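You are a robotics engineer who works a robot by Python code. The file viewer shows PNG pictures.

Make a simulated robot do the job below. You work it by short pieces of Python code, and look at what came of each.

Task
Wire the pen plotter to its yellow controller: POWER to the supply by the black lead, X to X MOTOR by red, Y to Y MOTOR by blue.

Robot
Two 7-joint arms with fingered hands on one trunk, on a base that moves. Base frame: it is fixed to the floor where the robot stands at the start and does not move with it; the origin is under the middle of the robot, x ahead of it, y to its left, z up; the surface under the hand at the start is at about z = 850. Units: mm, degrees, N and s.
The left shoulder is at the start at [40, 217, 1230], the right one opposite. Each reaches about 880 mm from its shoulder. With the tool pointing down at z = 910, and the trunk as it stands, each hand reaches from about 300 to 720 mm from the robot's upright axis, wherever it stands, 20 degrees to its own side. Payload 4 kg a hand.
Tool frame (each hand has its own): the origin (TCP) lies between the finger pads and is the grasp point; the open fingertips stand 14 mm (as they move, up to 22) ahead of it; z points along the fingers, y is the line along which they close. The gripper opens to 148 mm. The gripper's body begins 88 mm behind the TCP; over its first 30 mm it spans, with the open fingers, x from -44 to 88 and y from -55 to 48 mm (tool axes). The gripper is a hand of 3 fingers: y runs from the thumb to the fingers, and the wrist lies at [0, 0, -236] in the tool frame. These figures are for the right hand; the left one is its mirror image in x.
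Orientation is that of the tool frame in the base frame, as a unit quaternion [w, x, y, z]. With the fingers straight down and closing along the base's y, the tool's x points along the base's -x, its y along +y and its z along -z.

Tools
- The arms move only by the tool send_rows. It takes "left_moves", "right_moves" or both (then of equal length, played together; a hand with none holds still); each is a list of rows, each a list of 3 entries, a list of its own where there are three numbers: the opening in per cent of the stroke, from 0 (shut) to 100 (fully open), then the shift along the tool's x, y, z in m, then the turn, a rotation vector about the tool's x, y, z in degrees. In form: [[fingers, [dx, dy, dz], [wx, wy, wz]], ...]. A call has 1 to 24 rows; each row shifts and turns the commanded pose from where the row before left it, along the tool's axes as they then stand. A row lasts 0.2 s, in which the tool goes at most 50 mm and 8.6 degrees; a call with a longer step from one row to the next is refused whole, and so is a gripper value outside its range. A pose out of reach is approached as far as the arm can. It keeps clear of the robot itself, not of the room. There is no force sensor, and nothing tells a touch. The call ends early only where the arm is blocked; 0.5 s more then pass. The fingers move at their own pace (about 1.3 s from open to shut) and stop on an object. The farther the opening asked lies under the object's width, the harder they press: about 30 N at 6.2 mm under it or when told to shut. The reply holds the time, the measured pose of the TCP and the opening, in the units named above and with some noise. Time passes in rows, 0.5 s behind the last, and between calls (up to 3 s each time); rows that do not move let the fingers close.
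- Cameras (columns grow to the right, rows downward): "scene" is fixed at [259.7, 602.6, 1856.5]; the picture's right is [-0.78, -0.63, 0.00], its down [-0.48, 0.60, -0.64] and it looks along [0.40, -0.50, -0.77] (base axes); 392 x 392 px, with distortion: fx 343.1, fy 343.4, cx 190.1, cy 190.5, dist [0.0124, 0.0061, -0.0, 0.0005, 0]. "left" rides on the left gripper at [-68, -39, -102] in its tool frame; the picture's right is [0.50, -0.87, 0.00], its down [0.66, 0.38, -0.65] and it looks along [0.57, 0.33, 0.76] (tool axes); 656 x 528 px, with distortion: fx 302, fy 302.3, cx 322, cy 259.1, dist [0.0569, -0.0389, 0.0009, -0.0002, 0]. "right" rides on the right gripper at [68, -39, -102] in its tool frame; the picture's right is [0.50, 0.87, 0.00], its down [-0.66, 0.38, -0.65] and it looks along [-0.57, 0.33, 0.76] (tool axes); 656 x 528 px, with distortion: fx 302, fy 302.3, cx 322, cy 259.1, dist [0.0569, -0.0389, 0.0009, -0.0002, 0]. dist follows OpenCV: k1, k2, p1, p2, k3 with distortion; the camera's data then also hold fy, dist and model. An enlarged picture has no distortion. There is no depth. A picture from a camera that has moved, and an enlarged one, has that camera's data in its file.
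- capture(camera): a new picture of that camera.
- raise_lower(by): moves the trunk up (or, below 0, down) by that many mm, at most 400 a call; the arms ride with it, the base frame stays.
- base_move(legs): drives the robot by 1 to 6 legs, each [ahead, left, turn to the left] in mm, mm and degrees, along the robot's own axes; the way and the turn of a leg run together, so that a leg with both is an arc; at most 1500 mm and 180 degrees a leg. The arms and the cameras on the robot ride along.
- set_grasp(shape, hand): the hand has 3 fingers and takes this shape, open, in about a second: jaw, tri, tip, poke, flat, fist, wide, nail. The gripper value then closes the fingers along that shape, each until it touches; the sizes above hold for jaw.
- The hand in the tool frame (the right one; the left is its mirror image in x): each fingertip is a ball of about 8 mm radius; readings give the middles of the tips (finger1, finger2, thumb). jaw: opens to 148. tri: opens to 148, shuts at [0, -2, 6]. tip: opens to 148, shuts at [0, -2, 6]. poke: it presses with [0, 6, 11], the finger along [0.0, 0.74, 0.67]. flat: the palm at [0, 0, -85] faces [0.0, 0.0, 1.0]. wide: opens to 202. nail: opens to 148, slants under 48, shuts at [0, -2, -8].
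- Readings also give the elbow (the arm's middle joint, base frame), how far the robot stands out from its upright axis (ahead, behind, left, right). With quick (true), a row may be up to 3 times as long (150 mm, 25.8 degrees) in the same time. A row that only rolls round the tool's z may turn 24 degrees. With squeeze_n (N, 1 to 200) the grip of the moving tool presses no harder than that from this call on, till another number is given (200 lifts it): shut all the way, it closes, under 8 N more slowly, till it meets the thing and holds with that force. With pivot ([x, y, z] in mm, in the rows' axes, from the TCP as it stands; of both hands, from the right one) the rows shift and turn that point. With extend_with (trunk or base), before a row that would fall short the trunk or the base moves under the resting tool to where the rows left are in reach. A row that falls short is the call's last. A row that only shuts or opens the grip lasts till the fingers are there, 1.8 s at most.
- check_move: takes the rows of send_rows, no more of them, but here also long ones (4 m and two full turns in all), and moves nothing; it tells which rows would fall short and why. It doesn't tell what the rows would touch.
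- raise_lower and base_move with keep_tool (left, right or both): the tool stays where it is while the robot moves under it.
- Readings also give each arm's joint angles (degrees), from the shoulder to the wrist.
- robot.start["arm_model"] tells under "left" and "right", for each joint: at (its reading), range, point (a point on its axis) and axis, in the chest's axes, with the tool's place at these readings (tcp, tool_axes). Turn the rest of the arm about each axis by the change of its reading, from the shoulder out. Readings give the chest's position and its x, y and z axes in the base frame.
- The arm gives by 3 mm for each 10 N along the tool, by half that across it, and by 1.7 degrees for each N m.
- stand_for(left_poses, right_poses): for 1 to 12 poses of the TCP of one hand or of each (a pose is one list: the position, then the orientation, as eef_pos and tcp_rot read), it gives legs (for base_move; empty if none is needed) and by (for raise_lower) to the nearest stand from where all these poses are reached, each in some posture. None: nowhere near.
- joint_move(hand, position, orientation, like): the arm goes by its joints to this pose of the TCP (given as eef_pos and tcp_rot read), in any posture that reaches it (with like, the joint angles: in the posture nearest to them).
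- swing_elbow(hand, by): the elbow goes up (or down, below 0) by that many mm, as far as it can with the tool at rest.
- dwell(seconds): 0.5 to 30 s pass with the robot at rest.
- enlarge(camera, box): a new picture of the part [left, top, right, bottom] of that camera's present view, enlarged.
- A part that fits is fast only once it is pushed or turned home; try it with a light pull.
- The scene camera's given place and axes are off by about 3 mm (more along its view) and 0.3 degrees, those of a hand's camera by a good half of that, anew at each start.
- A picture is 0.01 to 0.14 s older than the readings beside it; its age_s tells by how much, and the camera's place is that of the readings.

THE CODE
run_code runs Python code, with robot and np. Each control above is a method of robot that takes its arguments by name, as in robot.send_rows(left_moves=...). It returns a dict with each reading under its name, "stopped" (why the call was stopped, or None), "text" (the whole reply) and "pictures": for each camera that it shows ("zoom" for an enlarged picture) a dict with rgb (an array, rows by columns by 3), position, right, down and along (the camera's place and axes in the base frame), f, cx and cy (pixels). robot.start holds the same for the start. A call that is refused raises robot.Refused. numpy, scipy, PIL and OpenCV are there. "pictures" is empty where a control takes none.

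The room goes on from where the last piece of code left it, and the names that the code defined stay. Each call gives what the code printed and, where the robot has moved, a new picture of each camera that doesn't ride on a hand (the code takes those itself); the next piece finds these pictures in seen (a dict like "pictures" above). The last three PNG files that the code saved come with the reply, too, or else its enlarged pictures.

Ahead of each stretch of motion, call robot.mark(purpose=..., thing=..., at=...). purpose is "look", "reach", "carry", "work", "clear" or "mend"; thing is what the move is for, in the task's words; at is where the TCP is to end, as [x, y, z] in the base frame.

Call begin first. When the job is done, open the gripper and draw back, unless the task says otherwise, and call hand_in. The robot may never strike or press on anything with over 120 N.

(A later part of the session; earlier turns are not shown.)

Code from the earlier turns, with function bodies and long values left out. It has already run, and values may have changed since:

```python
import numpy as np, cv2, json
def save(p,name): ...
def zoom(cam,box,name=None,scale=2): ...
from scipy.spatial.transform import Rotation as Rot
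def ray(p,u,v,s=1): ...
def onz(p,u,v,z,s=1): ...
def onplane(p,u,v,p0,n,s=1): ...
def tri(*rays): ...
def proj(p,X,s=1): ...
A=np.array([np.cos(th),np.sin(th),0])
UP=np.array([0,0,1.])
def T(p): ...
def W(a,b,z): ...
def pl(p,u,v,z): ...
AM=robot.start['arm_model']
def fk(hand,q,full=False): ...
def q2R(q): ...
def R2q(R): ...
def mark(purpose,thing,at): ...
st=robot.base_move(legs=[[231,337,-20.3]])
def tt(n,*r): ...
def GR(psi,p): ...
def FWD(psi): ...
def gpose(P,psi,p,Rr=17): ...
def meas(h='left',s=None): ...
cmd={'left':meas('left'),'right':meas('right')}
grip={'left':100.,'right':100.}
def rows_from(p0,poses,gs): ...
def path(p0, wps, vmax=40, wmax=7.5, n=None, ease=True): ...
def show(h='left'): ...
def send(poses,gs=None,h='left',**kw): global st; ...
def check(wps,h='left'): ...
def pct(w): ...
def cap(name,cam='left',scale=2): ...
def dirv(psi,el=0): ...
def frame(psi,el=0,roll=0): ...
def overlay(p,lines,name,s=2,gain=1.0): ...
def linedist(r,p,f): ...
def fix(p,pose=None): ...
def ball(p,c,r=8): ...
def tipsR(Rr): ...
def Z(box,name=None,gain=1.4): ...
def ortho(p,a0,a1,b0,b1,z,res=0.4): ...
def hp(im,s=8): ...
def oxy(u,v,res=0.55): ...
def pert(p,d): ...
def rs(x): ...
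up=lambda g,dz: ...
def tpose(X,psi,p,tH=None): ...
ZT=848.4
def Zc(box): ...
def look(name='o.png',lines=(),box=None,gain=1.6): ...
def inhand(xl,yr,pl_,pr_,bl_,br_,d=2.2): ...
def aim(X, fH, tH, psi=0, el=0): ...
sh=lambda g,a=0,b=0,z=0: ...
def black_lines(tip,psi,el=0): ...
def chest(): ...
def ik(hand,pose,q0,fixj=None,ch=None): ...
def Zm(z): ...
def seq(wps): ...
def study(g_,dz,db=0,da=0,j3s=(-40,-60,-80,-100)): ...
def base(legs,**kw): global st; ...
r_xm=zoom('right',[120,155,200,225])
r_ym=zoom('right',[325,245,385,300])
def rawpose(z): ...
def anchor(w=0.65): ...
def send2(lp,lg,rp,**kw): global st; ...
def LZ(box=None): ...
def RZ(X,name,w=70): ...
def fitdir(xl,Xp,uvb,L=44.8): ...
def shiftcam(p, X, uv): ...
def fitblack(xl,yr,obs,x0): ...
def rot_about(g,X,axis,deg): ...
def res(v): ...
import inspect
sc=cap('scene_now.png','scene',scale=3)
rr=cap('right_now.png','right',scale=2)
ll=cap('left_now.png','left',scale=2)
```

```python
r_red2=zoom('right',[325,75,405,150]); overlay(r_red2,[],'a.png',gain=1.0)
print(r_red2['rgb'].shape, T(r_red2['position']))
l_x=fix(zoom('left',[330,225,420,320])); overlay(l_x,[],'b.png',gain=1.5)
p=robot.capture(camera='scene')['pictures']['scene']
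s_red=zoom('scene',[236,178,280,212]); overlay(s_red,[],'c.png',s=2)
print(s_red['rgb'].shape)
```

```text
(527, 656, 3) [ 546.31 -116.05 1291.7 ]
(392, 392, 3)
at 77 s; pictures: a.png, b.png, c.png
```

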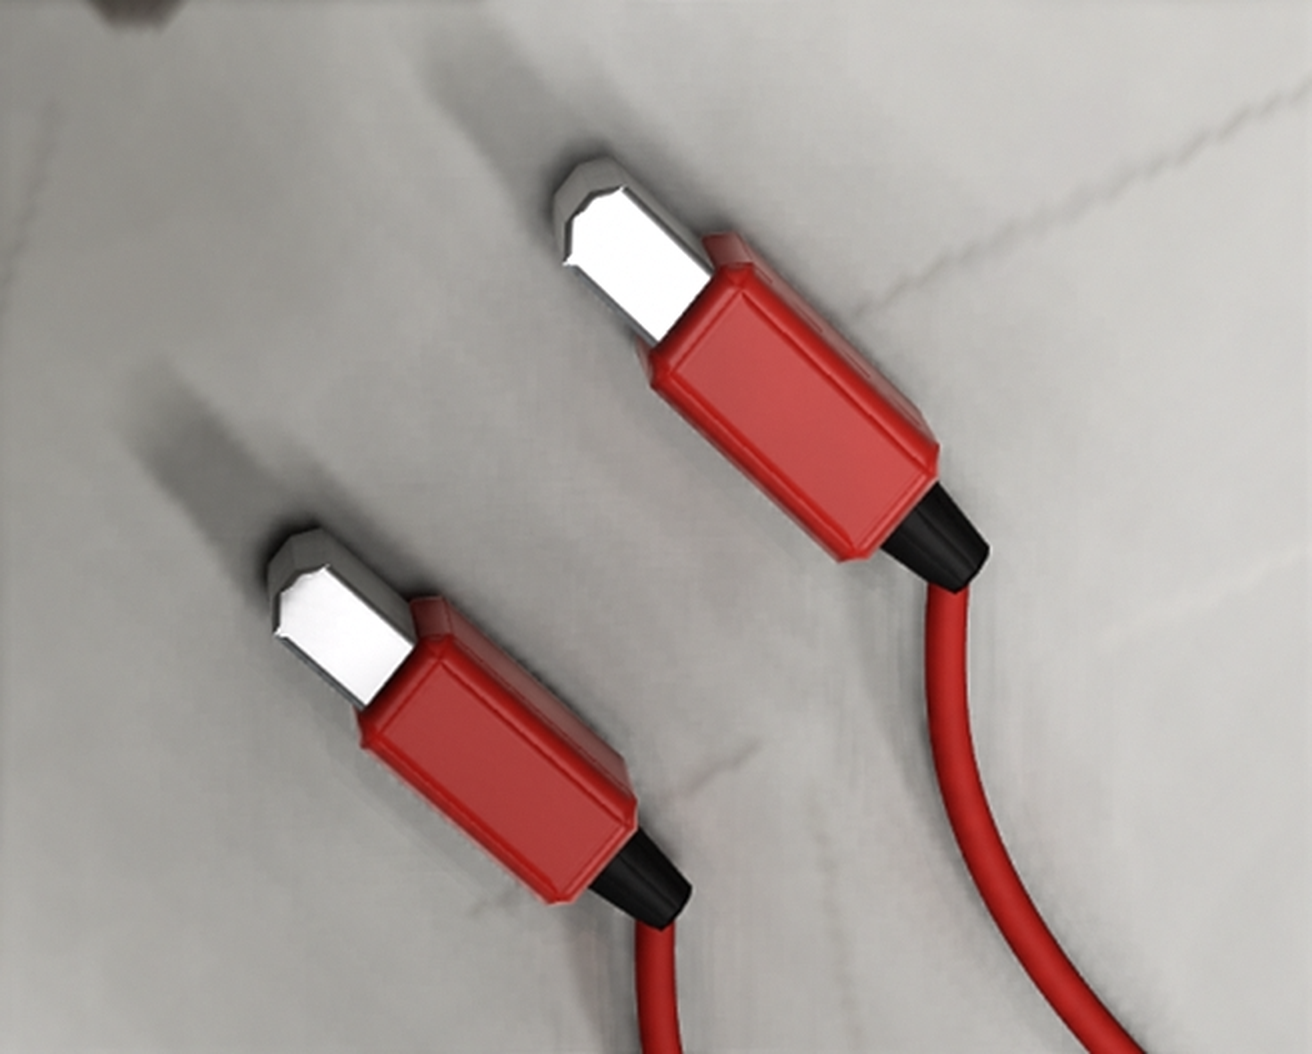

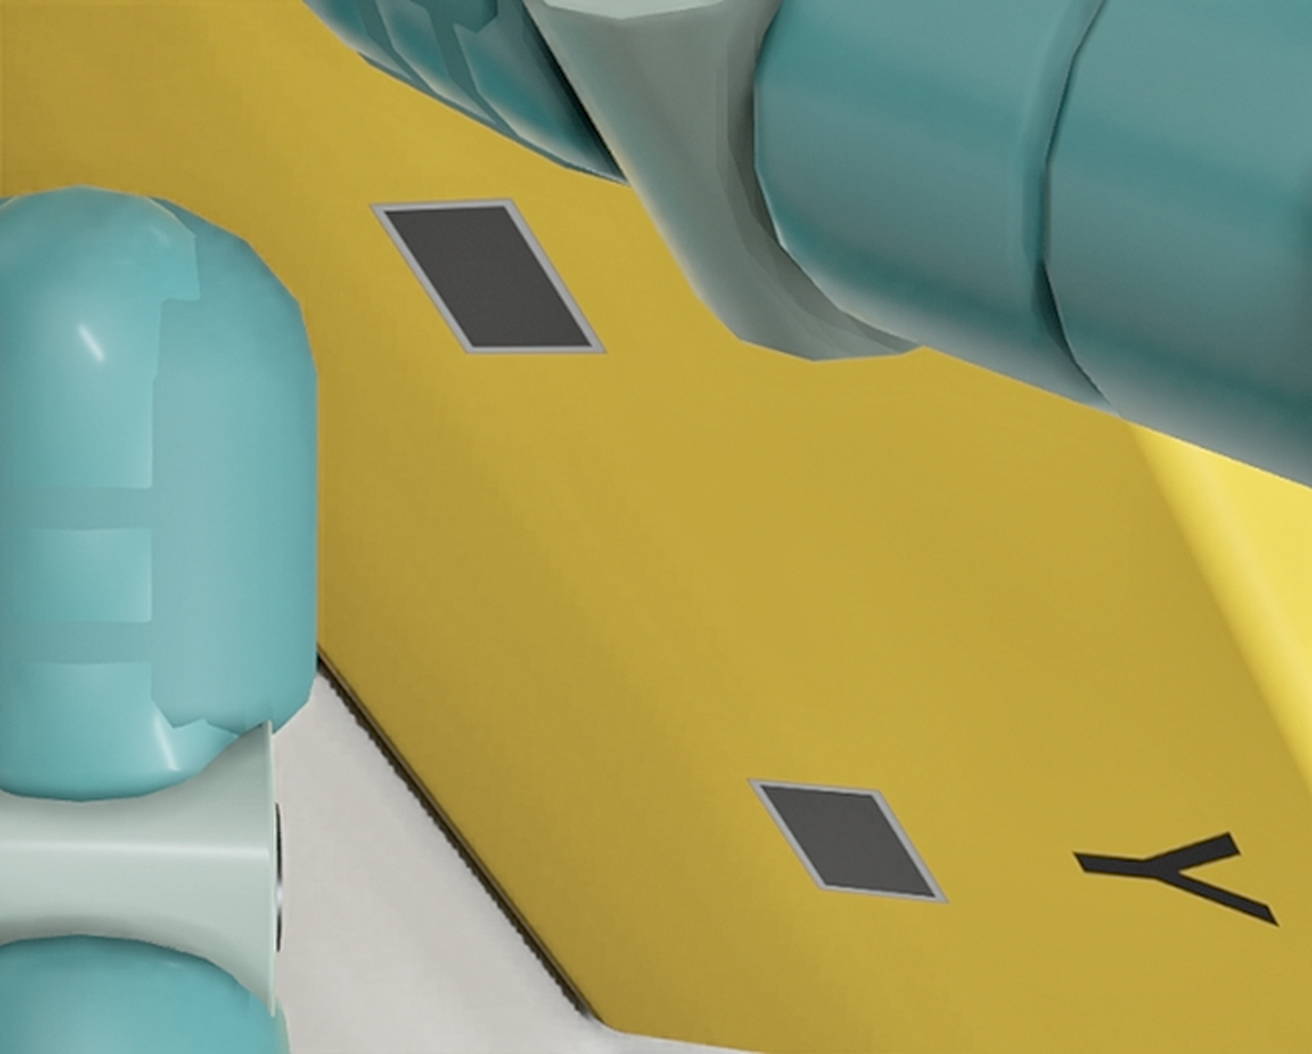

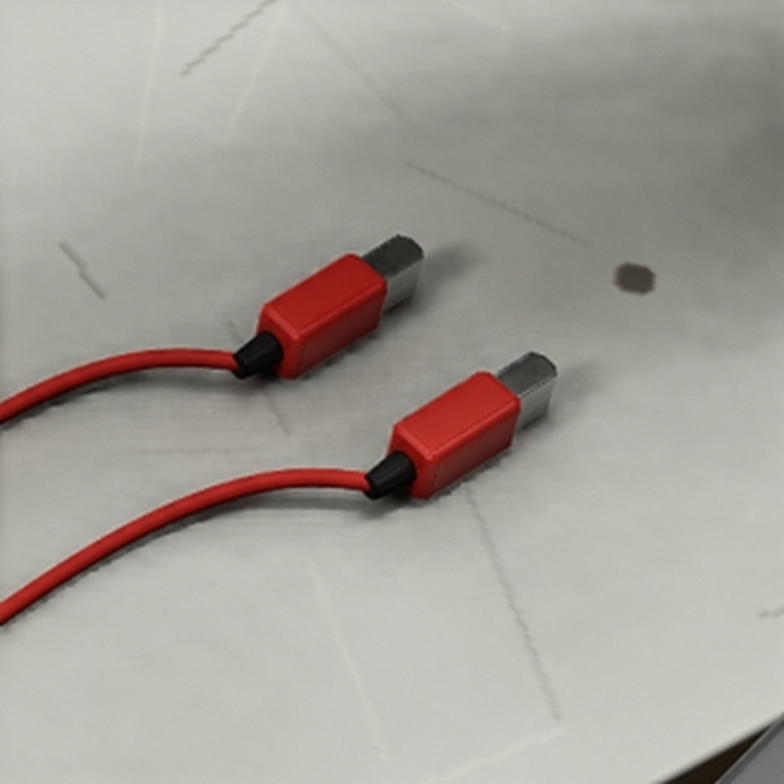

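```python
for uv in [(370,205),(513,198),(607,353),(467,353),(383,209),(508,207),(592,346),(474,346)]:
    print('X',T(onplane(l_x,*uv,W(907,0,0),A,2)))
for uv in [(747,779),(880,790),(949,903),(820,889)]:
    print('Y',T(onplane(l_x,*uv,W(907,0,0),A,2)))
# plug model: tip, psi, el, roll ; w = along l (wide side horizontal when roll=0)
DIM=dict(mw=12,mh=8,ml=14,bw=17,bh=13,bl=28,boot=10)
def plug_lines(tip,psi,el=0,roll=0,D=None):
    D=D or DIM
    f,l,u=frame(psi,el,roll); out=[]
    def rect(s,w,h): return np.array([tip-s*f+l*w/2*x+u*h/2*y for x,y in [(1,1),(1,-1),(-1,-1),(-1,1),(1,1)]])
    r0=rect(1.5,D['mw'],D['mh']); r1=rect(D['ml'],D['mw'],D['mh']); r2=rect(D['ml'],D['bw'],D['bh']); r3=rect(D['ml']+D['bl'],D['bw'],D['bh'])
    out=[r0,r1,r2,r3]+[np.array([r0[i],r1[i]]) for i in range(4)]+[np.array([r2[i],r3[i]]) for i in range(4)]
    t=np.linspace(0,2*np.pi,17); out.append(tip-(D['ml']+D['bl']+D['boot'])*f+2.4*(np.outer(np.cos(t),l)+np.outer(np.sin(t),u)))
    return out
zt=ZT+8.5
for nm,(t_,e_) in dict(near=((592,203),(972,572)),far=((301,580),(675,910))).items():
    a_=onz(r_red2,*t_,zt+6,2); b_=onz(r_red2,*e_,zt,2); d=T(a_-b_); print(nm,T(a_),T(b_),np.hypot(d[0],d[1]),np.degrees(np.arctan2(d[1],d[0])))
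for uv in [(745,292),(670,372),(850,545),(925,468),(742,262),(650,382),(842,562),(940,450)]: print(T(onz(r_red2,*uv,ZT+17,2)))
```

```text
X [907.   473.68 882.86]
X [907.   473.8  893.69]
X [907.   459.43 893.53]
X [907.   459.48 882.85]
X [907.   473.28 883.65]
X [907.   473.03 892.93]
X [907.   460.11 892.74]
X [907.   460.17 883.76]
Y [907.   411.78 882.87]
Y [907.   411.94 893.68]
Y [907.   397.61 893.59]
Y [907.   397.51 882.94]
near [575.82 -17.88 862.9 ] [572.03  32.76 856.9 ] 50.77265435338789 -85.72134212001893
far [615.37 -13.82 862.9 ] [612.03  36.51 856.9 ] 50.436734284159876 -86.20269168451092
[570.91  -3.31 865.4 ]
[579.79  -3.17 865.4 ]
[577.85  19.88 865.4 ]
[568.94  19.68 865.4 ]
[569.54  -5.35 865.4 ]
[581.58  -3.85 865.4 ]
[579.3   20.49 865.4 ]
[567.04  19.47 865.4 ]
at 77 s; pictures: none, as the robot has not moved
```

```python
DIM=dict(mw=12,mh=8,ml=14,bw=17,bh=12.5,bl=26,boot=10)
tn=W(576.3,-18,ZT+8.5); tf=W(616,-13.5,ZT+8.5)
L=plug_lines(tn,-85.5,0,90)+plug_lines(tf,-86,0,90)
overlay(r_red2,L,'a.png')
s2=shiftcam(s_red,tn-50*FWD(-85.5),(372,484))
overlay(s2,L,'c.png',s=3)
print(T(s2['position']-s_red['position']))
```

```text
[-13.68  -8.19  -2.53]
at 77 s; pictures: a.png, c.png
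```

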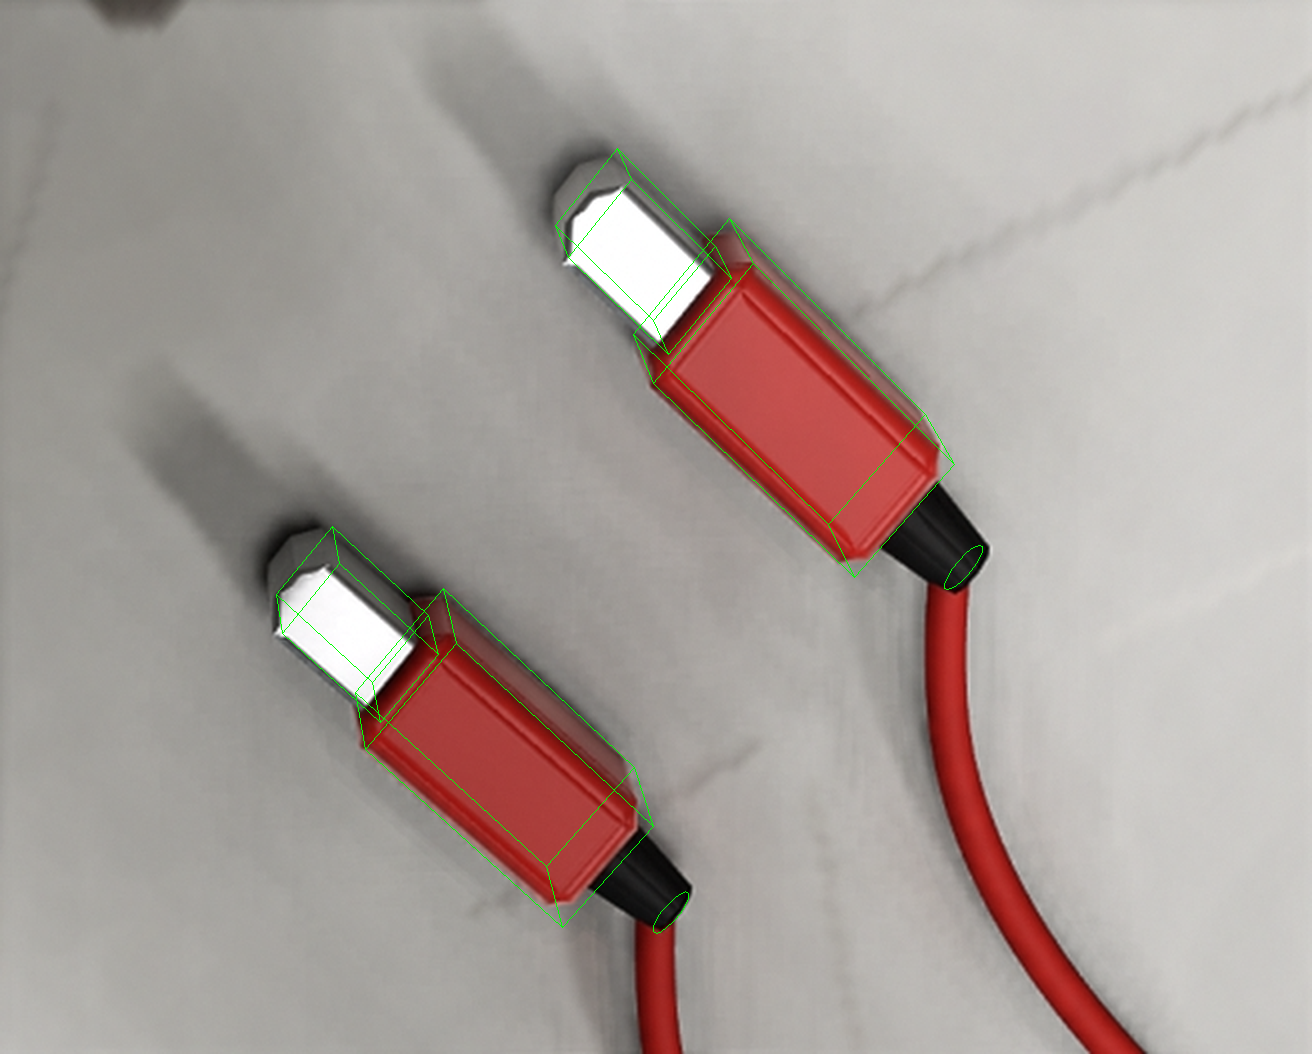

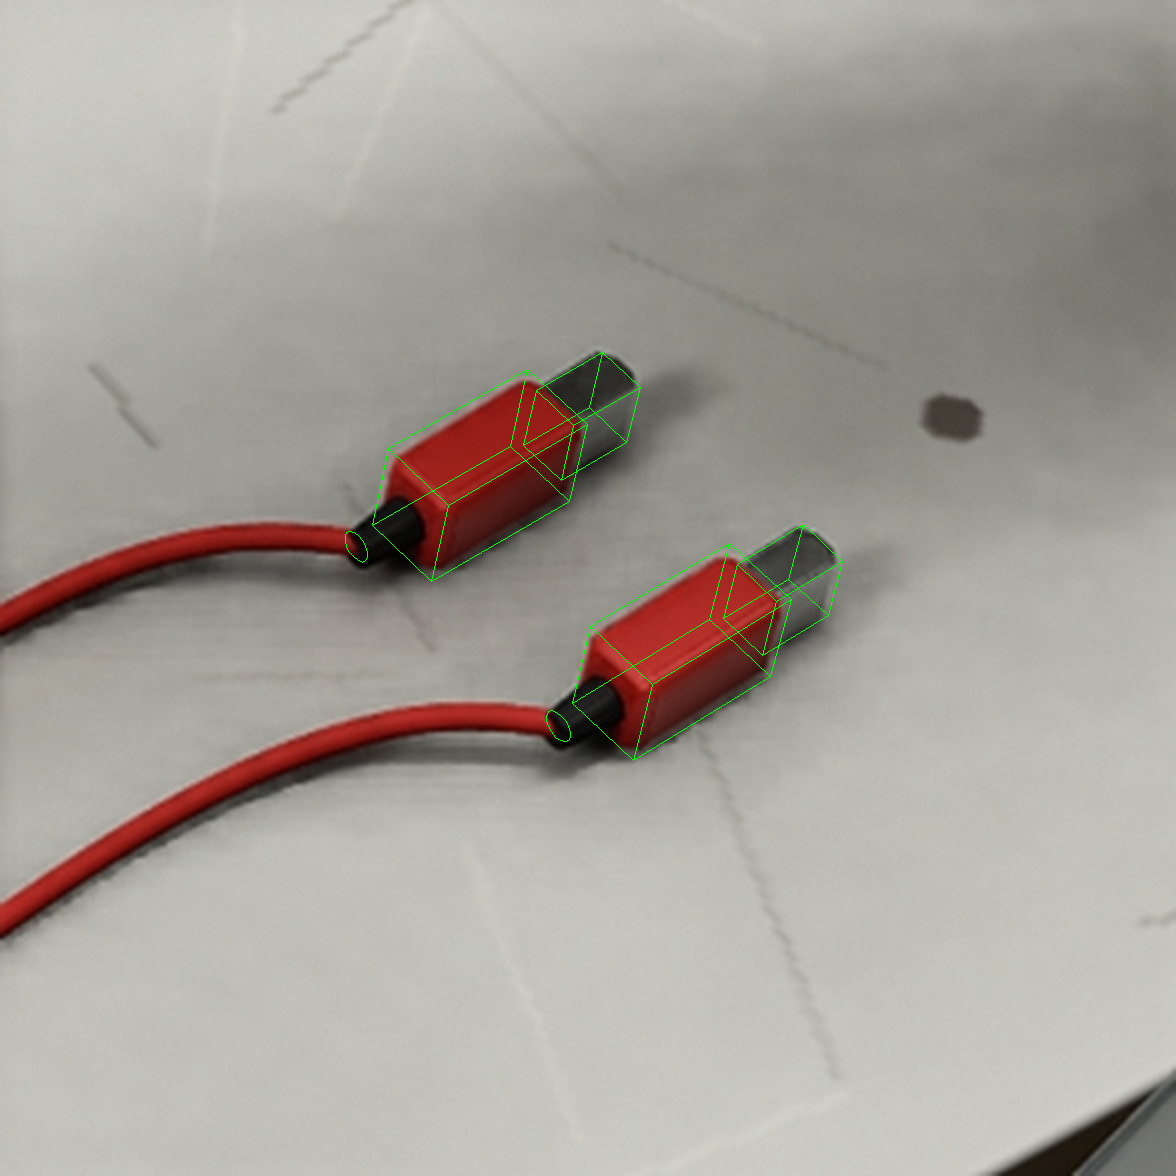

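```python
import time
DIM=dict(mw=12,mh=8,ml=14,bw=16,bh=12,bl=26,boot=10)
for h in ('left','right'):
    m=AM[h]; print(h,m['range']); print(np.array(m['point']).round(0).tolist()); print(np.array(m['axis']).round(2).tolist()); print(m['at'],m['tcp'])
print(st['text'])
```

```text
left [[-66.0, 170.0], [-23.0, 147.0], [-147.0, 147.0], [2.0, 144.0], [-164.0, 164.0], [-164.0, 164.0], [-172.0, 172.0]]
[[35.0, 146.0, 1.0], [35.0, 216.0, 1.0], [112.0, 290.0, 26.0], [306.0, 442.0, 99.0], [331.0, 360.0, 137.0], [328.0, 177.0, 185.0], [328.0, 177.0, 130.0]]
[[0.0, -1.0, -0.0], [-0.31, -0.0, 0.95], [-0.7, -0.68, -0.23], [0.5, -0.23, -0.84], [0.02, 0.97, -0.26], [0.58, 0.64, 0.5], [-0.01, 0.0, 1.0]]
[107.72, 42.54, -71.6, 127.26, -109.23, 132.69, -47.91] [329.4, 177.1, -50.3]
right [[-66.0, 170.0], [-23.0, 147.0], [-147.0, 147.0], [2.0, 144.0], [-164.0, 164.0], [-164.0, 164.0], [-172.0, 172.0]]
[[35.0, -147.0, 1.0], [35.0, -217.0, 1.0], [123.0, -273.0, 32.0], [343.0, -379.0, 115.0], [387.0, -304.0, 150.0], [423.0, -126.0, 200.0], [423.0, -126.0, 145.0]]
[[0.0, -1.0, -0.0], [0.33, 0.0, -0.94], [0.81, -0.51, 0.28], [-0.42, -0.17, 0.89], [0.19, 0.94, 0.27], [-0.42, 0.76, -0.5], [0.01, 0.0, -1.0]]
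[109.08, 30.91, -78.77, 104.67, -117.47, 133.37, 119.15] [424.5, -125.2, -35.4]
time_s: 76.9
left_eef_pos: [986.3, 197.3, 923.9]
left_tcp_rot: [0.284, -0.494, 0.711, -0.411]
left_width: 19.9
left_shape: jaw
left_fingertips: [[-14.9, 8.7, 6.2], [14.8, 8.2, 4.8], [-0.3, -17.4, 6.2]]
left_joint angles: [38.1, 54.0, -39.9, 79.6, -149.4, 36.3, 16.6]
left_elbow: [545.0, 400.7, 1063.5]
right_eef_pos: [542.4, -265.8, 1189.3]
right_tcp_rot: [-0.002, 0.056, 0.998, 0.0]
right_width: 147.9
right_shape: jaw
right_fingertips: [[71.0, 40.3, 5.8], [-71.3, 40.7, 6.4], [0.1, -81.5, 5.2]]
right_joint angles: [110.2, 31.4, -80.3, 105.1, -115.3, 131.3, 106.2]
right_elbow: [370.7, -477.1, 1347.6]
left joints allow a turn about the tool's z of: [230.0, -210.0]
trunk travel left (down, up): [-400.0, 106.0]
robot x, y, heading: [181.9, 1.0, -20.5]
stands out: [710.0, 276.0, 578.0, 446.0]
chest position: [186.1, 1.5, 1230.6]
chest axes: [[0.9364, -0.3508, -0.0044], [0.3508, 0.9364, -0.0011], [0.0045, -0.0005, 1.0]]
at 77 s; pictures: none, as the robot has not moved
```

```python
RNG=np.array(AM['left']['range'])
c0,Cr=chest()
def chest_at(a,b,dpsi=0,dz=0):
    Rz=Rot.from_euler('z',dpsi,degrees=True).as_matrix()
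    return (W(a+4,b,1230.6+dz),Rz@Cr)
rng=np.random.default_rng(0)
def wrap(q): return (q+180)%360-180
def scan(hand,pose,ch,j3s=(-10,-30,-50,-70,-90),sg=1,seed=None):
    out=[]
    for j3 in j3s:
        best=None
        for j5 in (-170,-100,0,100):
            q,el,err=ik(hand,pose,np.array([55,35,j3,80,j5,60*sg,0.]),(2,j3),ch); q=wrap(q)
            if err<0.1 and q[5]*sg>0 and q[3]>0: best=(q,el); break
        if best is None: out.append('J3 %d: -'%j3)
        else:
            q,el=best; ok=np.all((q>RNG[:,0])&(q<RNG[:,1]))
            out.append('%s%s e%s'%('' if ok else 'X',q.round().astype(int).tolist(),el.round().astype(int).tolist()))
    return '\n    '.join(out)
gXM=gpose(W(835-23,-200,890),0,52,18.5)
for (a_,b_,dp) in [(170,-300,0),(170,-450,0),(170,-600,0)]:
    for sg in (1,-1):
        print('XM left',a_,b_,dp,sg,'\n   ',scan('left',gXM,chest_at(a_,b_,dp),sg=sg))
```

```text
XM left 170 -300 0 1 
    [24, -10, -10, 98, 141, 86, -16] e[384, -153, 917]
    [30, 6, -30, 98, 147, 91, 5] e[416, -60, 929]
    [40, 18, -50, 98, 155, 92, 25] e[454, 7, 974]
    [53, 25, -70, 98, 163, 90, 43] e[489, 42, 1031]
    X[66, 27, -90, 98, 170, 85, 61] e[520, 53, 1094]
XM left 170 -300 0 -1 
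    [24, -10, -10, 98, 11, -86, -146] e[384, -153, 917]
    [30, 6, -30, 98, 21, -91, -121] e[415, -60, 929]
    [40, 18, -50, 98, 30, -92, -101] e[454, 7, 974]
    [53, 25, -70, 98, 36, -90, -84] e[489, 43, 1031]
    [66, 27, -90, 98, 40, -85, -70] e[520, 54, 1094]
XM left 170 -450 0 1 
    [24, 15, -10, 102, 164, 85, -11] e[383, -146, 921]
    X[30, 30, -30, 102, 171, 80, 12] e[396, -66, 964]
    X[40, 40, -50, 102, 175, 75, 31] e[416, -19, 1018]
    X[53, 45, -70, 102, 178, 70, 47] e[438, 4, 1071]
    X[66, 47, -90, 102, 179, 66, 62] e[459, 10, 1121]
XM left 170 -450 0 -1 
    [24, 15, -10, 102, 33, -85, -142] e[383, -146, 921]
    [30, 30, -30, 102, 36, -80, -123] e[396, -66, 964]
    [40, 40, -50, 102, 37, -75, -107] e[416, -19, 1018]
    [53, 45, -70, 102, 36, -70, -94] e[438, 4, 1071]
    [66, 47, -90, 102, 35, -66, -82] e[459, 10, 1121]
XM left 170 -600 0 1 
    X[24, 36, -10, 92, -168, 69, -8] e[359, -172, 973]
    [30, 48, -30, 92, -163, 59, 13] e[360, -121, 1025]
    [40, 56, -50, 92, -161, 51, 29] e[370, -95, 1073]
    [53, 60, -70, 92, -162, 45, 44] e[382, -83, 1113]
    X[66, 61, -90, 92, -165, 40, 58] e[397, -80, 1148]
XM left 170 -600 0 -1 
    [24, 36, -10, 92, 50, -69, -150] e[359, -172, 973]
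    [30, 48, -30, 92, 48, -58, -136] e[360, -121, 1025]
    [40, 56, -50, 92, 45, -51, -124] e[370, -95, 1073]
    [53, 60, -70, 92, 41, -45, -113] e[382, -83, 1113]
    [66, 61, -90, 92, 36, -40, -101] e[396, -80, 1148]
at 77 s; pictures: none, as the robot has not moved
```

```python
gX=gpose(W(907-23,466,892),0,52,18.5); gY=gpose(W(907-23,404,892),0,52,18.5); gYM=gpose(W(835-23,142,890),0,52,18.5)
gRed=gpose(W(626,22,859),-86,50,18.5); gRed2=gpose(W(560,18,859),-86,50,18.5); gBl=gpose(W(770,-160,859),-103,50,18.5)
J3=(-20,-45,-70)
for nm,g_,stands in [('red',gRed,[(170,64),(170,-60),(170,-200)]),('X',gX,[(170,64),(170,-60),(170,200)]),('XM',gXM,[(170,-60),(170,-200)]),('blue',gBl,[(170,-60),(170,-200)]),('Y',gY,[(170,-60),(170,-200)]),('YM',gYM,[(170,-60),(170,-200)])]:
    for s_ in stands:
        for sg in (1,-1):
            print(nm,s_,sg,'\n   ',scan('left',g_,chest_at(*s_),J3,sg=sg))
```

```text
red (170, 64) 1 
    [23, 5, -20, 101, -160, 111, -86] e[378, 298, 906]
    [34, 21, -45, 101, -133, 80, -61] e[421, 392, 954]
    [49, 30, -70, 101, -116, 56, -46] e[466, 438, 1023]
red (170, 64) -1 
    [23, 5, -20, 101, 92, -111, 166] e[378, 298, 906]
    [34, 21, -45, 101, 93, -80, 165] e[421, 392, 954]
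    [49, 30, -70, 101, 94, -56, 164] e[466, 438, 1023]
red (170, -60) 1 
    [23, 25, -20, 102, -137, 103, -85] e[367, 299, 933]
    [34, 39, -45, 102, -114, 75, -71] e[393, 371, 998]
    [49, 46, -70, 102, -97, 54, -65] e[422, 401, 1061]
red (170, -60) -1 
    [23, 25, -20, 102, 107, -103, 159] e[367, 299, 933]
    [34, 39, -45, 102, 108, -75, 151] e[393, 371, 997]
    [49, 46, -70, 102, 112, -54, 144] e[422, 401, 1061]
red (170, -200) 1 
    [23, 43, -20, 93, -116, 98, -98] e[342, 259, 991]
    [34, 55, -45, 93, -93, 76, -93] e[355, 302, 1053]
    [49, 60, -70, 93, -77, 62, -95] e[373, 318, 1103]
red (170, -200) -1 
    X[-78, 168, -20, 93, -81, -81, 30] e[562, 104, 1279]
    [34, 55, -45, 93, 129, -76, 129] e[355, 302, 1053]
    [49, 60, -70, 93, 137, -62, 119] e[373, 318, 1103]
X (170, 64) 1 
    [38, 34, -20, 73, -162, 60, -8] e[423, 477, 1008]
    [47, 44, -45, 73, -154, 49, 12] e[425, 520, 1057]
    [59, 50, -70, 73, -149, 39, 30] e[436, 539, 1106]
X (170, 64) -1 
    [38, 34, -20, 73, 50, -60, -156] e[423, 477, 1008]
    [47, 44, -45, 73, 52, -49, -142] e[425, 520, 1057]
    [59, 50, -70, 73, 51, -39, -129] e[436, 539, 1106]
X (170, -60) 1 
    [46, 41, -20, 51, -136, 50, -31] e[431, 387, 1053]
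    [52, 48, -45, 51, -120, 39, -20] e[428, 412, 1086]
    [61, 52, -70, 51, -104, 28, -13] e[432, 425, 1120]
X (170, -60) -1 
    X[45, 41, -20, 51, 70, -50, 175] e[431, 387, 1053]
    X[52, 48, -45, 51, 80, -39, 180] e[428, 412, 1086]
    X[61, 52, -70, 51, 90, -28, -179] e[432, 425, 1119]
X (170, 200) 1 
    X[37, 20, -20, 83, 174, 73, -2] e[439, 531, 970]
    X[45, 33, -45, 83, -177, 66, 21] e[452, 594, 1022]
    X[58, 39, -70, 83, -171, 58, 42] e[471, 624, 1081]
X (170, 200) -1 
    [37, 20, -20, 83, 35, -73, -141] e[439, 531, 970]
    [45, 33, -45, 83, 39, -66, -123] e[452, 594, 1022]
    [58, 39, -70, 83, 40, -58, -107] e[471, 624, 1081]
XM (170, -60) 1 
    X[33, -33, -20, 64, 117, 73, 14] e[397, -51, 994]
    [42, -20, -45, 64, 132, 86, 27] e[448, 9, 996]
    [55, -12, -70, 64, 151, 91, 44] e[501, 49, 1037]
XM (170, -60) -1 
    X[33, -33, -20, 64, -22, -73, -125] e[397, -51, 994]
    [42, -20, -45, 64, 2, -86, -103] e[448, 9, 996]
    [55, -12, -70, 64, 25, -91, -82] e[501, 49, 1037]
XM (170, -200) 1 
    [27, -17, -20, 89, 131, 84, -3] e[392, -98, 935]
    [38, 0, -45, 89, 142, 94, 18] e[450, -4, 956]
    [53, 10, -70, 89, 155, 96, 41] e[506, 50, 1019]
XM (170, -200) -1 
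    [27, -17, -20, 89, 0, -84, -135] e[392, -98, 935]
    [38, 0, -45, 89, 18, -94, -106] e[450, -4, 955]
    [53, 10, -70, 89, 33, -96, -82] e[506, 50, 1019]
blue (170, -60) 1 
    J3 -20: -
    J3 -45: -
    J3 -70: -
blue (170, -60) -1 
    J3 -20: -
    J3 -45: -
    J3 -70: -
blue (170, -200) 1 
    [58, 5, -20, 31, -149, 114, -134] e[535, 34, 1064]
    [61, 9, -45, 31, -120, 104, -128] e[539, 54, 1076]
    [66, 12, -70, 31, -91, 94, -126] e[546, 66, 1095]
blue (170, -200) -1 
    [58, 5, -20, 31, 107, -114, 121] e[535, 34, 1064]
    [61, 9, -45, 31, 126, -104, 117] e[539, 54, 1076]
    [66, 12, -70, 31, 145, -94, 111] e[545, 67, 1095]
Y (170, -60) 1 
    [41, 39, -20, 64, -150, 54, -17] e[422, 375, 1029]
    [48, 47, -45, 64, -139, 43, 0] e[421, 409, 1072]
    [59, 52, -70, 64, -131, 32, 15] e[428, 425, 1114]
Y (170, -60) -1 
    [41, 39, -20, 64, 59, -54, -168] e[422, 375, 1029]
    [48, 47, -45, 64, 63, -43, -158] e[421, 409, 1072]
    [59, 52, -70, 64, 65, -32, -149] e[428, 425, 1114]
Y (170, -200) 1 
    J3 -20: -
    J3 -45: -
    J3 -70: -
Y (170, -200) -1 
    J3 -20: -
    J3 -45: -
    J3 -70: -
YM (170, -60) 1 
    [27, 15, -20, 102, 159, 87, -2] e[395, 241, 927]
    X[38, 31, -45, 102, 167, 83, 24] e[424, 325, 987]
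    X[53, 39, -70, 102, 173, 78, 46] e[456, 363, 1057]
YM (170, -60) -1 
    [27, 15, -20, 102, 30, -87, -131] e[395, 241, 927]
    [38, 31, -45, 102, 35, -83, -108] e[424, 325, 987]
    [53, 39, -70, 102, 36, -77, -90] e[456, 363, 1057]
YM (170, -200) 1 
    X[27, 36, -20, 97, -176, 72, 4] e[370, 223, 975]
    X[38, 49, -45, 97, -172, 62, 28] e[383, 277, 1041]
    X[53, 55, -70, 97, -171, 55, 47] e[402, 298, 1098]
YM (170, -200) -1 
    X[-74, 177, -20, 97, -9, -57, 41] e[567, 47, 1302]
    [37, 49, -45, 97, 42, -62, -119] e[382, 277, 1041]
    [53, 55, -70, 97, 38, -55, -104] e[401, 298, 1098]
at 77 s; pictures: none, as the robot has not moved
```

```python
for nm,uv,z_ in [('bench foot',(775,222),0),('bench foot2',(858,192),0),('bench foot3',(884,305),0),('shelf corner z150',(940,325),150),('z200',(940,325),200),('shelf edge',(1176,490),150),('shelf edge 200',(1176,490),200),('top corner 850',(988,68),850),('top corner 750',(988,68),750),('top edge',(1100,112),850),('table corner',(1002,550),848),('door',(522,320),0),('tape',(810,680),0)]:
    print(nm,T(onz(sc,*uv,z_,3)).round())
s_room=zoom('scene',[250,0,392,170]); overlay(s_room,[],'a.png',s=3)
```

```text
bench foot [ 2320. -1479.     0.]
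bench foot2 [ 2323. -1834.     0.]
bench foot3 [ 1792. -1479.    -0.]
shelf corner z150 [ 1505. -1375.   150.]
z200 [ 1462. -1315.   200.]
shelf edge [  766. -1400.   150.]
shelf edge 200 [  744. -1339.   200.]
top corner 850 [ 1515. -1261.   850.]
top corner 750 [ 1662. -1451.   750.]
top edge [ 1256. -1309.   850.]
table corner [ 508. -276.  848.]
door [2284. -511.    0.]
tape [ 848. -428.    0.]
at 77 s; pictures: a.png
```

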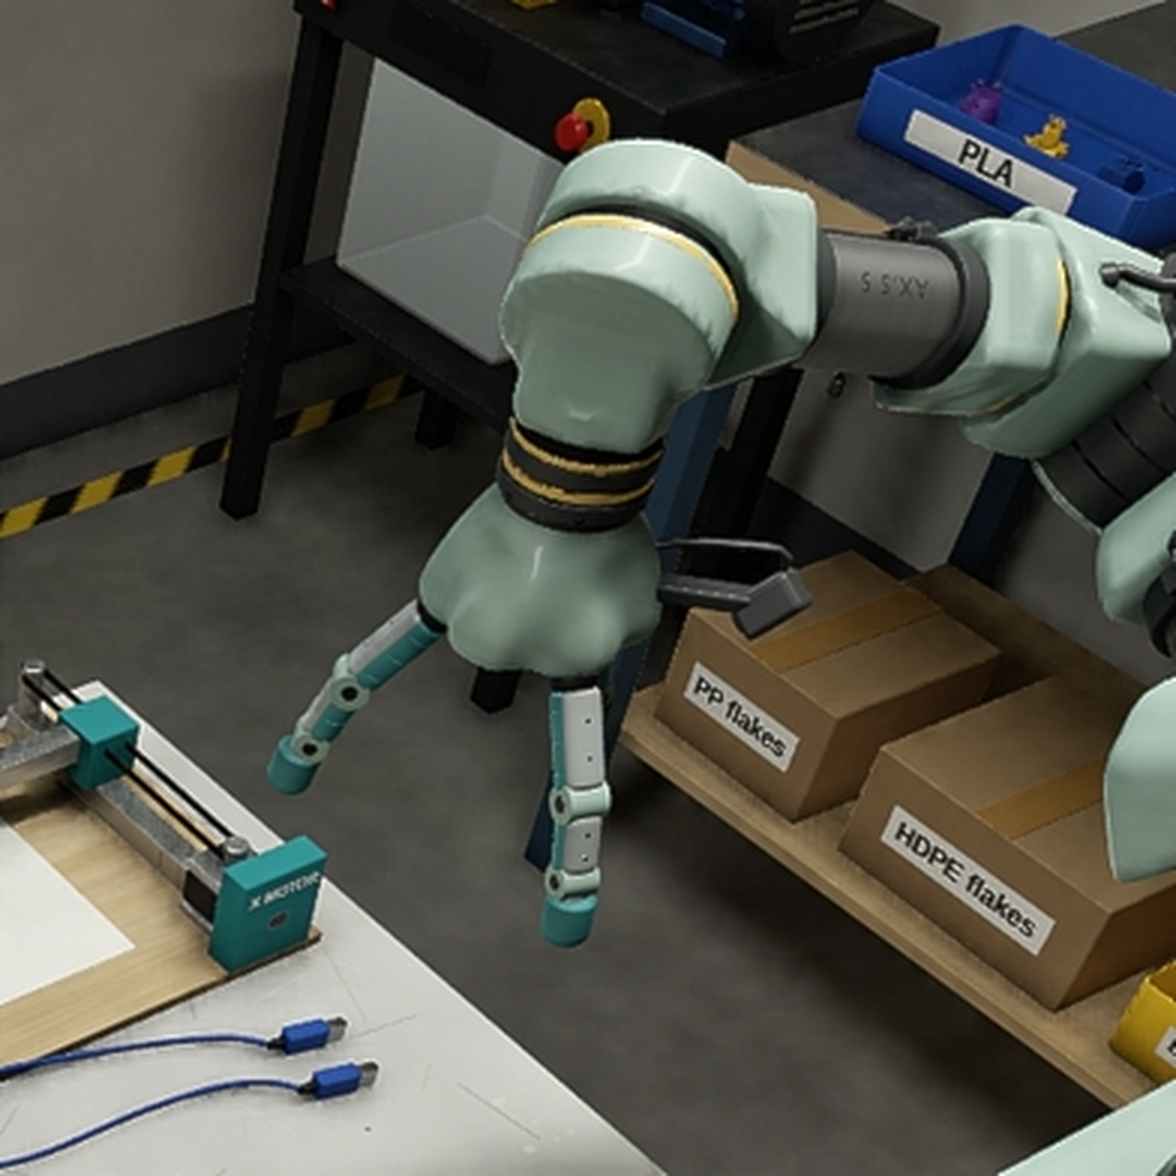

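```python
Pc,Rc=meas(); llf=fix(ll,(Pc,Rc))
rad=np.array([-0.866,0.5,0]); tan=np.array([-0.5,-0.866,0])
def fpt(u,v,off):
    X=onplane(llf,u,v,Pc+Rc@(tan*off),Rc@tan,2); x=Rc.T@(X-Pc); return np.array([x@rad,x[2]]).round(1)
for nm,uv,off in [('small disc',(500,393),9),('big disc',(360,458),11),('pad outline',(520,366),0),('',(570,370),0),('',(598,390),0),('',(610,420),0),('',(598,452),0),('',(560,464),0),('',(520,468),0),('mid out',(380,412),4),('mid in',(460,502),0),('small knuckle out',(458,378),8),('big out',(285,440),10),('prox out',(150,850),4),('prox in',(385,830),0)]:
    print(nm,uv,fpt(*uv,off))
zf=fix(zoom('left',[110,160,330,290]),(Pc,Rc)); overlay(zf,[],'a.png')
overlay(r_xm,[],'b.png',s=1); overlay(r_ym,[],'c.png',s=1)
```

```text
small disc (500, 393) [34.5 -7. ]
big disc (360, 458) [ 47.9 -38.6]
pad outline (520, 366) [31.7 21.3]
 (570, 370) [20.5 30.4]
 (598, 390) [12.8 27.8]
 (610, 420) [ 9.1 17.4]
 (598, 452) [11.2  3.1]
 (560, 464) [18.9 -6.5]
 (520, 468) [ 26.1 -12.8]
mid out (380, 412) [ 49.9 -19.2]
mid in (460, 502) [ 33.9 -27.3]
small knuckle out (458, 378) [41.7 -6.8]
big out (285, 440) [ 56.1 -39.5]
prox out (150, 850) [ 47.1 -82.5]
prox in (385, 830) [ 29.7 -76.1]
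at 77 s; pictures: a.png, b.png, c.png
```

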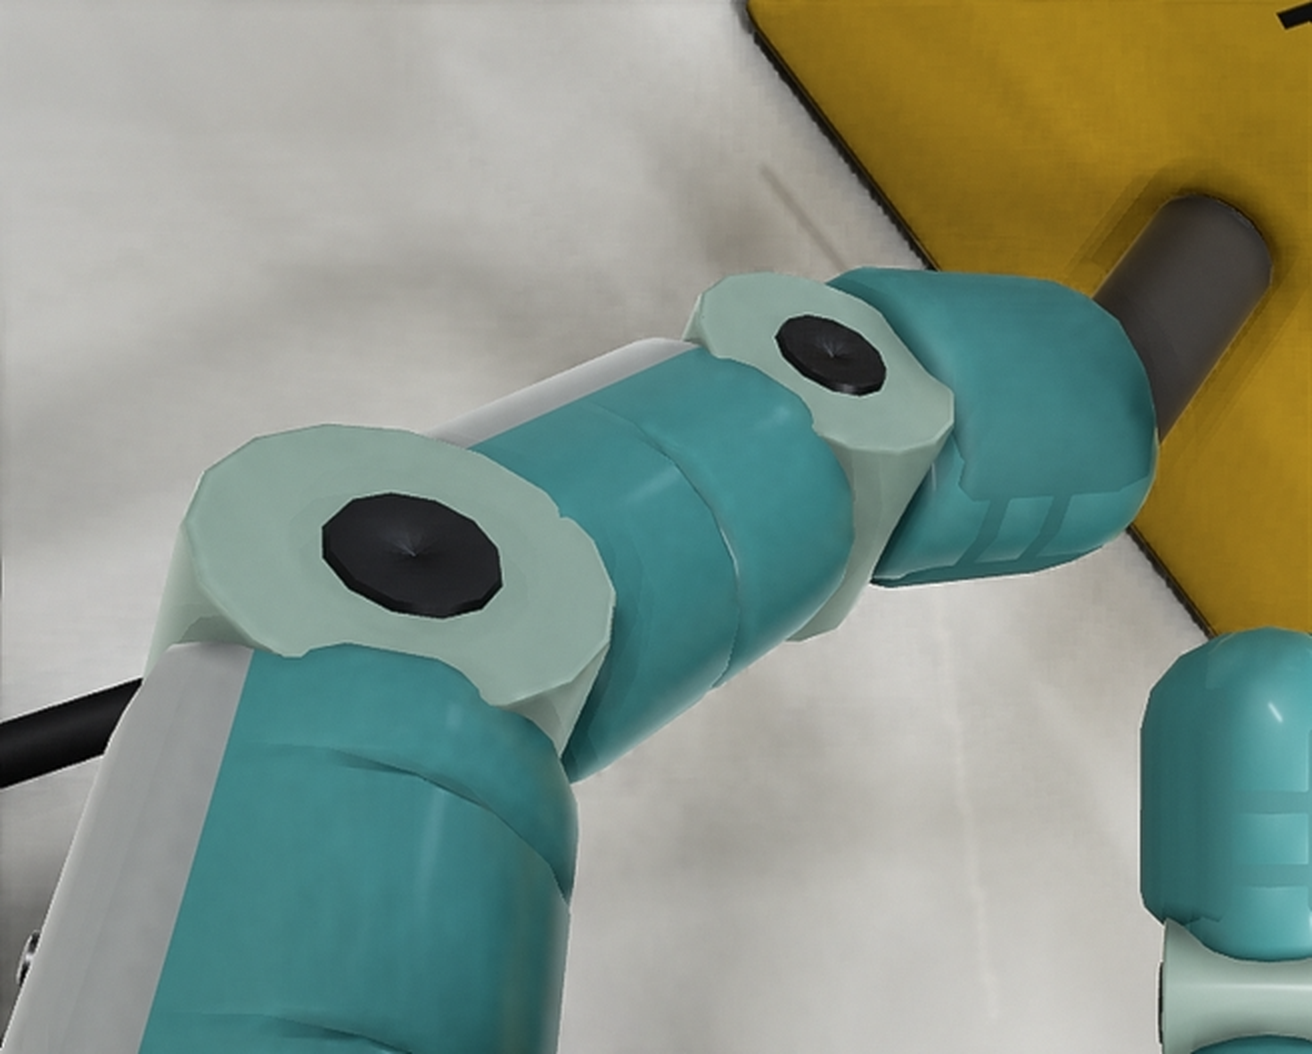

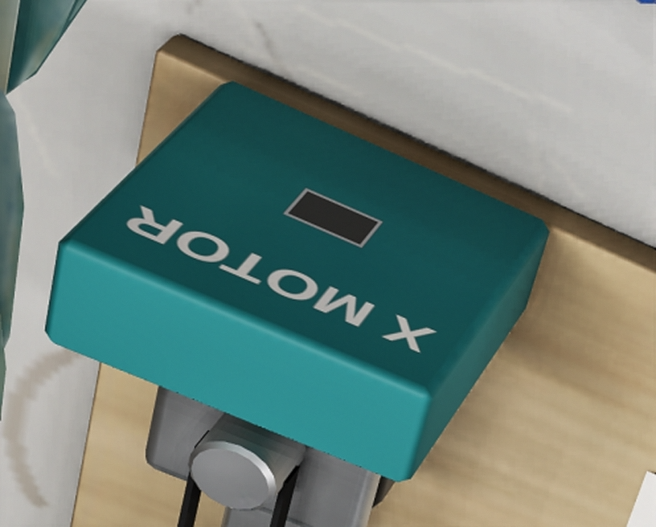

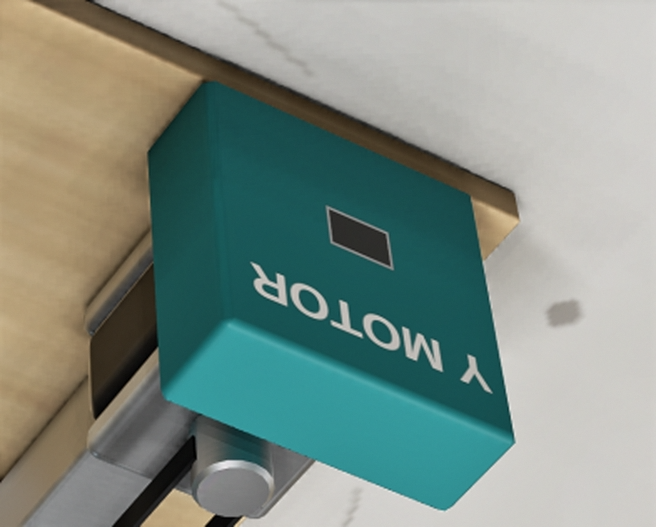

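```python
s_blk=zoom('scene',[15,195,125,295]); overlay(s_blk,[],'a.png',s=3)
# black cord near POWER: points from the left and right cameras
def mask_pts(p,box,thr=70):
    im=p['rgb'].astype(float).mean(2); u0,v0,u1,v1=box; out=[]
    for u in range(u0,u1,4):
        col=im[v0:v1,u]; 
        if col.min()<thr:
            w=np.clip(thr+30-col,0,None); out.append((u,v0+(w*np.arange(len(col))).sum()/w.sum()))
    return np.array(out)
pr=mask_pts(rr,(446,330,492,356),110); pl_=mask_pts(llf,(2,245,128,310))
for uv in pr[::2]:
    r_=ray(rr,*uv); best=min((tri(r_,ray(llf,*q))[1][0],i) for i,q in enumerate(pl_)); x,res=tri(r_,ray(llf,*pl_[best[1]])); print(uv.round(),T(x).round(1),res,best[1],len(pl_))
```

```text
[446. 351.] [811.5 567.5 867.4] [0.05, 0.05] 29 32
[454. 347.] [793.  577.  862.1] [0.24, 0.24] 12 32
[462. 344.] [777.9 584.  858.6] [3.22, 3.22] 0 32
[470. 341.] [768.4 586.6 856.7] [13.06, 13.06] 0 32
[478. 339.] [759.1 588.8 856.2] [22.59, 22.59] 0 32
[486. 337.] [750.1 590.6 857.1] [31.74, 31.74] 0 32
at 77 s; pictures: a.png
```

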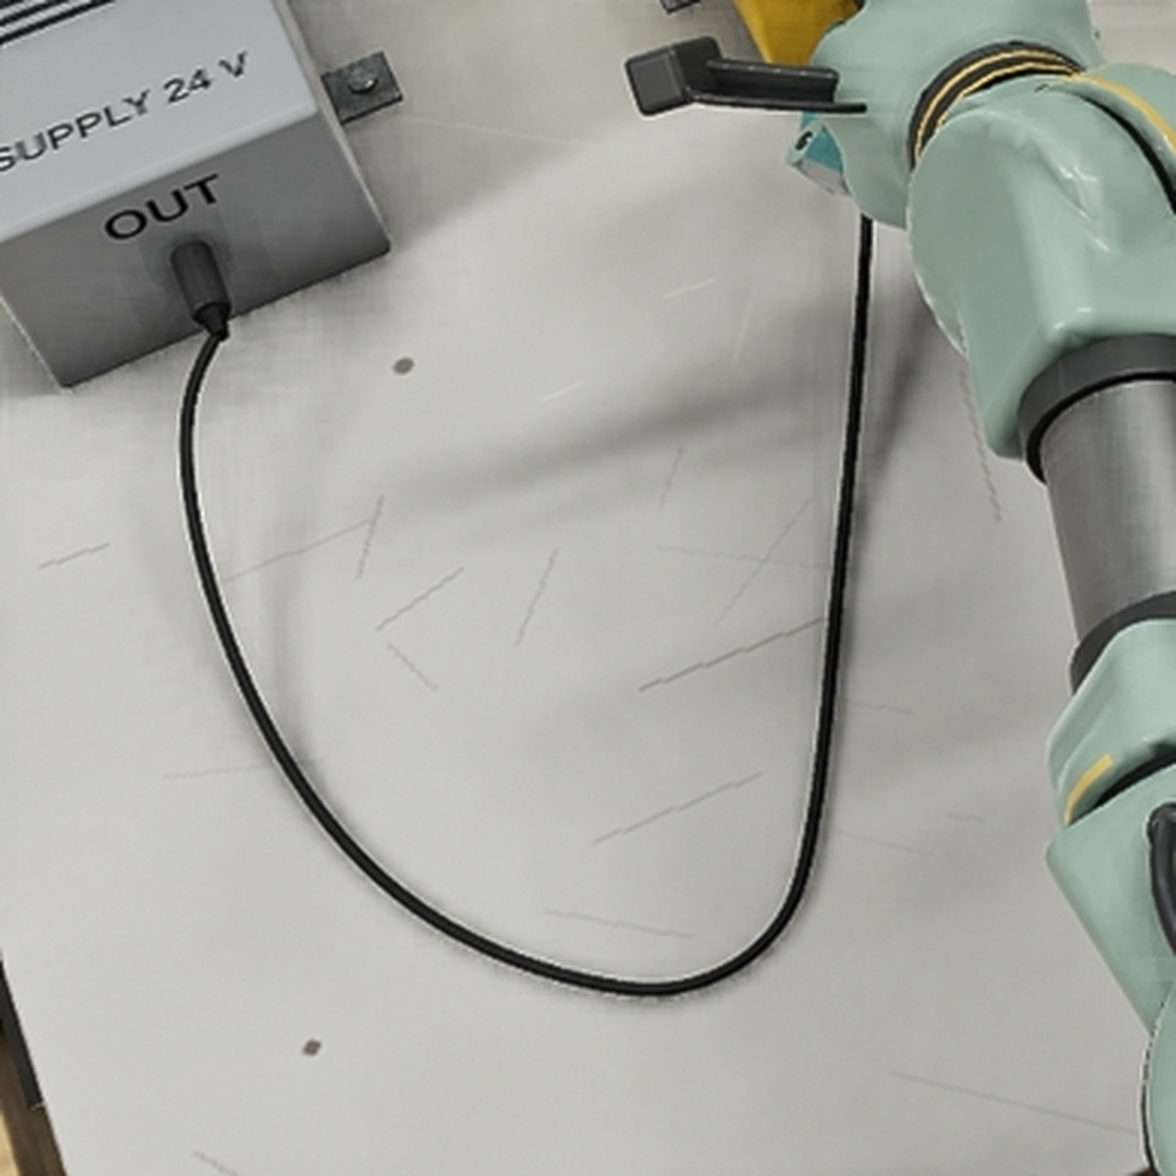

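```python
def fpose(X,psi,p,Rr,side):
    # pose that puts a lower fingertip (side=+1 left, -1 right) at X
    l=np.cross(UP,FWD(psi)); return gpose(np.array(X)-side*0.866*Rr*l,psi,p,Rr)
anchor()
gH=fpose(W(595,14,ZT+50),-86,25,58,-1)
print(T(gH[0]))
w1=(cmd['left'][0]+W(-35,-25,35),GR(-5,56))
w2=(W(720,270,975),GR(-45,42))
w3=(gH[0]+W(5,40,35),GR(-80,27))
ps=path(cmd['left'],[w1,w2,w3,gH],vmax=46,wmax=7.8); print(len(ps))
check(ps)
print(scan('left',gH,chest(),(-30,-45,-60,-80)))
```

```text
[646.76  -6.19 916.09]
16
every row is in reach
left fingertips at the last pose, as now bent (base frame): [[619.0, -230.0, 904.0], [590.0, -222.0, 905.0], [597.0, -249.0, 915.0]]
[39, -5, -30, 96, 160, 146, -94] e[460, 233, 968]
    X[47, 5, -45, 96, -171, 125, -68] e[492, 290, 998]
    [56, 12, -60, 96, -150, 106, -50] e[520, 330, 1042]
    [70, 16, -80, 96, -129, 84, -34] e[548, 356, 1112]
at 77 s; pictures: scene
```

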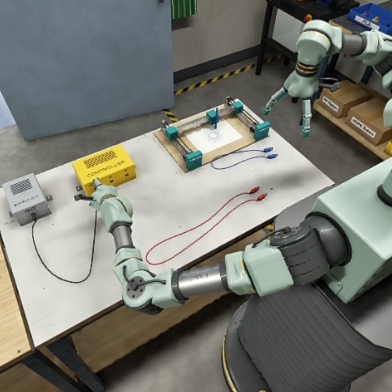

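```python
gH1=sh(gH,0,103,8)
w2=(W(725,320,970),GR(-45,42))
w3=(gH1[0]+W(5,35,25),GR(-80,27))
ps=path(cmd['left'],[w1,w2,w3,gH1],vmax=46,wmax=7.8); n=len(ps)
gs=[pct(x) for x in np.interp(np.arange(n),[2,n-3],[20,100])]
mark('reach','red lead, far plug',gH[0])
send(ps,gs)
base([[0,-100,0]])
La=fix(cap('a.png','left'),meas())
```

```text
left t 80.6 stopped None TCP [646.64  94.42 922.1 ] err(a,b,z) [-0.12 -2.39 -1.99] rot err [ 0.08 -0.27 -0.26] w 99.2
  tips [[-50.3, 28.3, 5.9], [50.0, 29.0, 5.5], [0.3, -58.2, 5.4]] ->  [[695.4, 120.8, 905.1], [595.3, 115.1, 904.6], [649.8, 39.5, 941.7]]
  q [68.3, 31.4, -76.7, 105.5, -126.1, 85.5, -40.6] elbow [ 514.08  450.02 1117.3 ] chest [ 174.2    65.21 1229.7 ]
stopped None base [170.   -34.83   0.  ] -20.5
left t 82.6 stopped None TCP [646.35  -4.91 921.4 ] err(a,b,z) [0. 0. 0.] rot err [0. 0. 0.] w 99.2
  tips [[-50.3, 28.3, 5.9], [50.0, 29.0, 5.5], [0.3, -58.2, 5.4]] ->  [[695.1, 21.5, 904.3], [594.9, 15.8, 904.1], [649.6, -59.9, 941.0]]
  q [68.3, 31.4, -76.7, 105.5, -126.1, 85.5, -40.6] elbow [ 515.68  345.31 1116.6 ] chest [ 174.17  -33.7  1229.6 ]
at 83 s; pictures: scene, a.png
```

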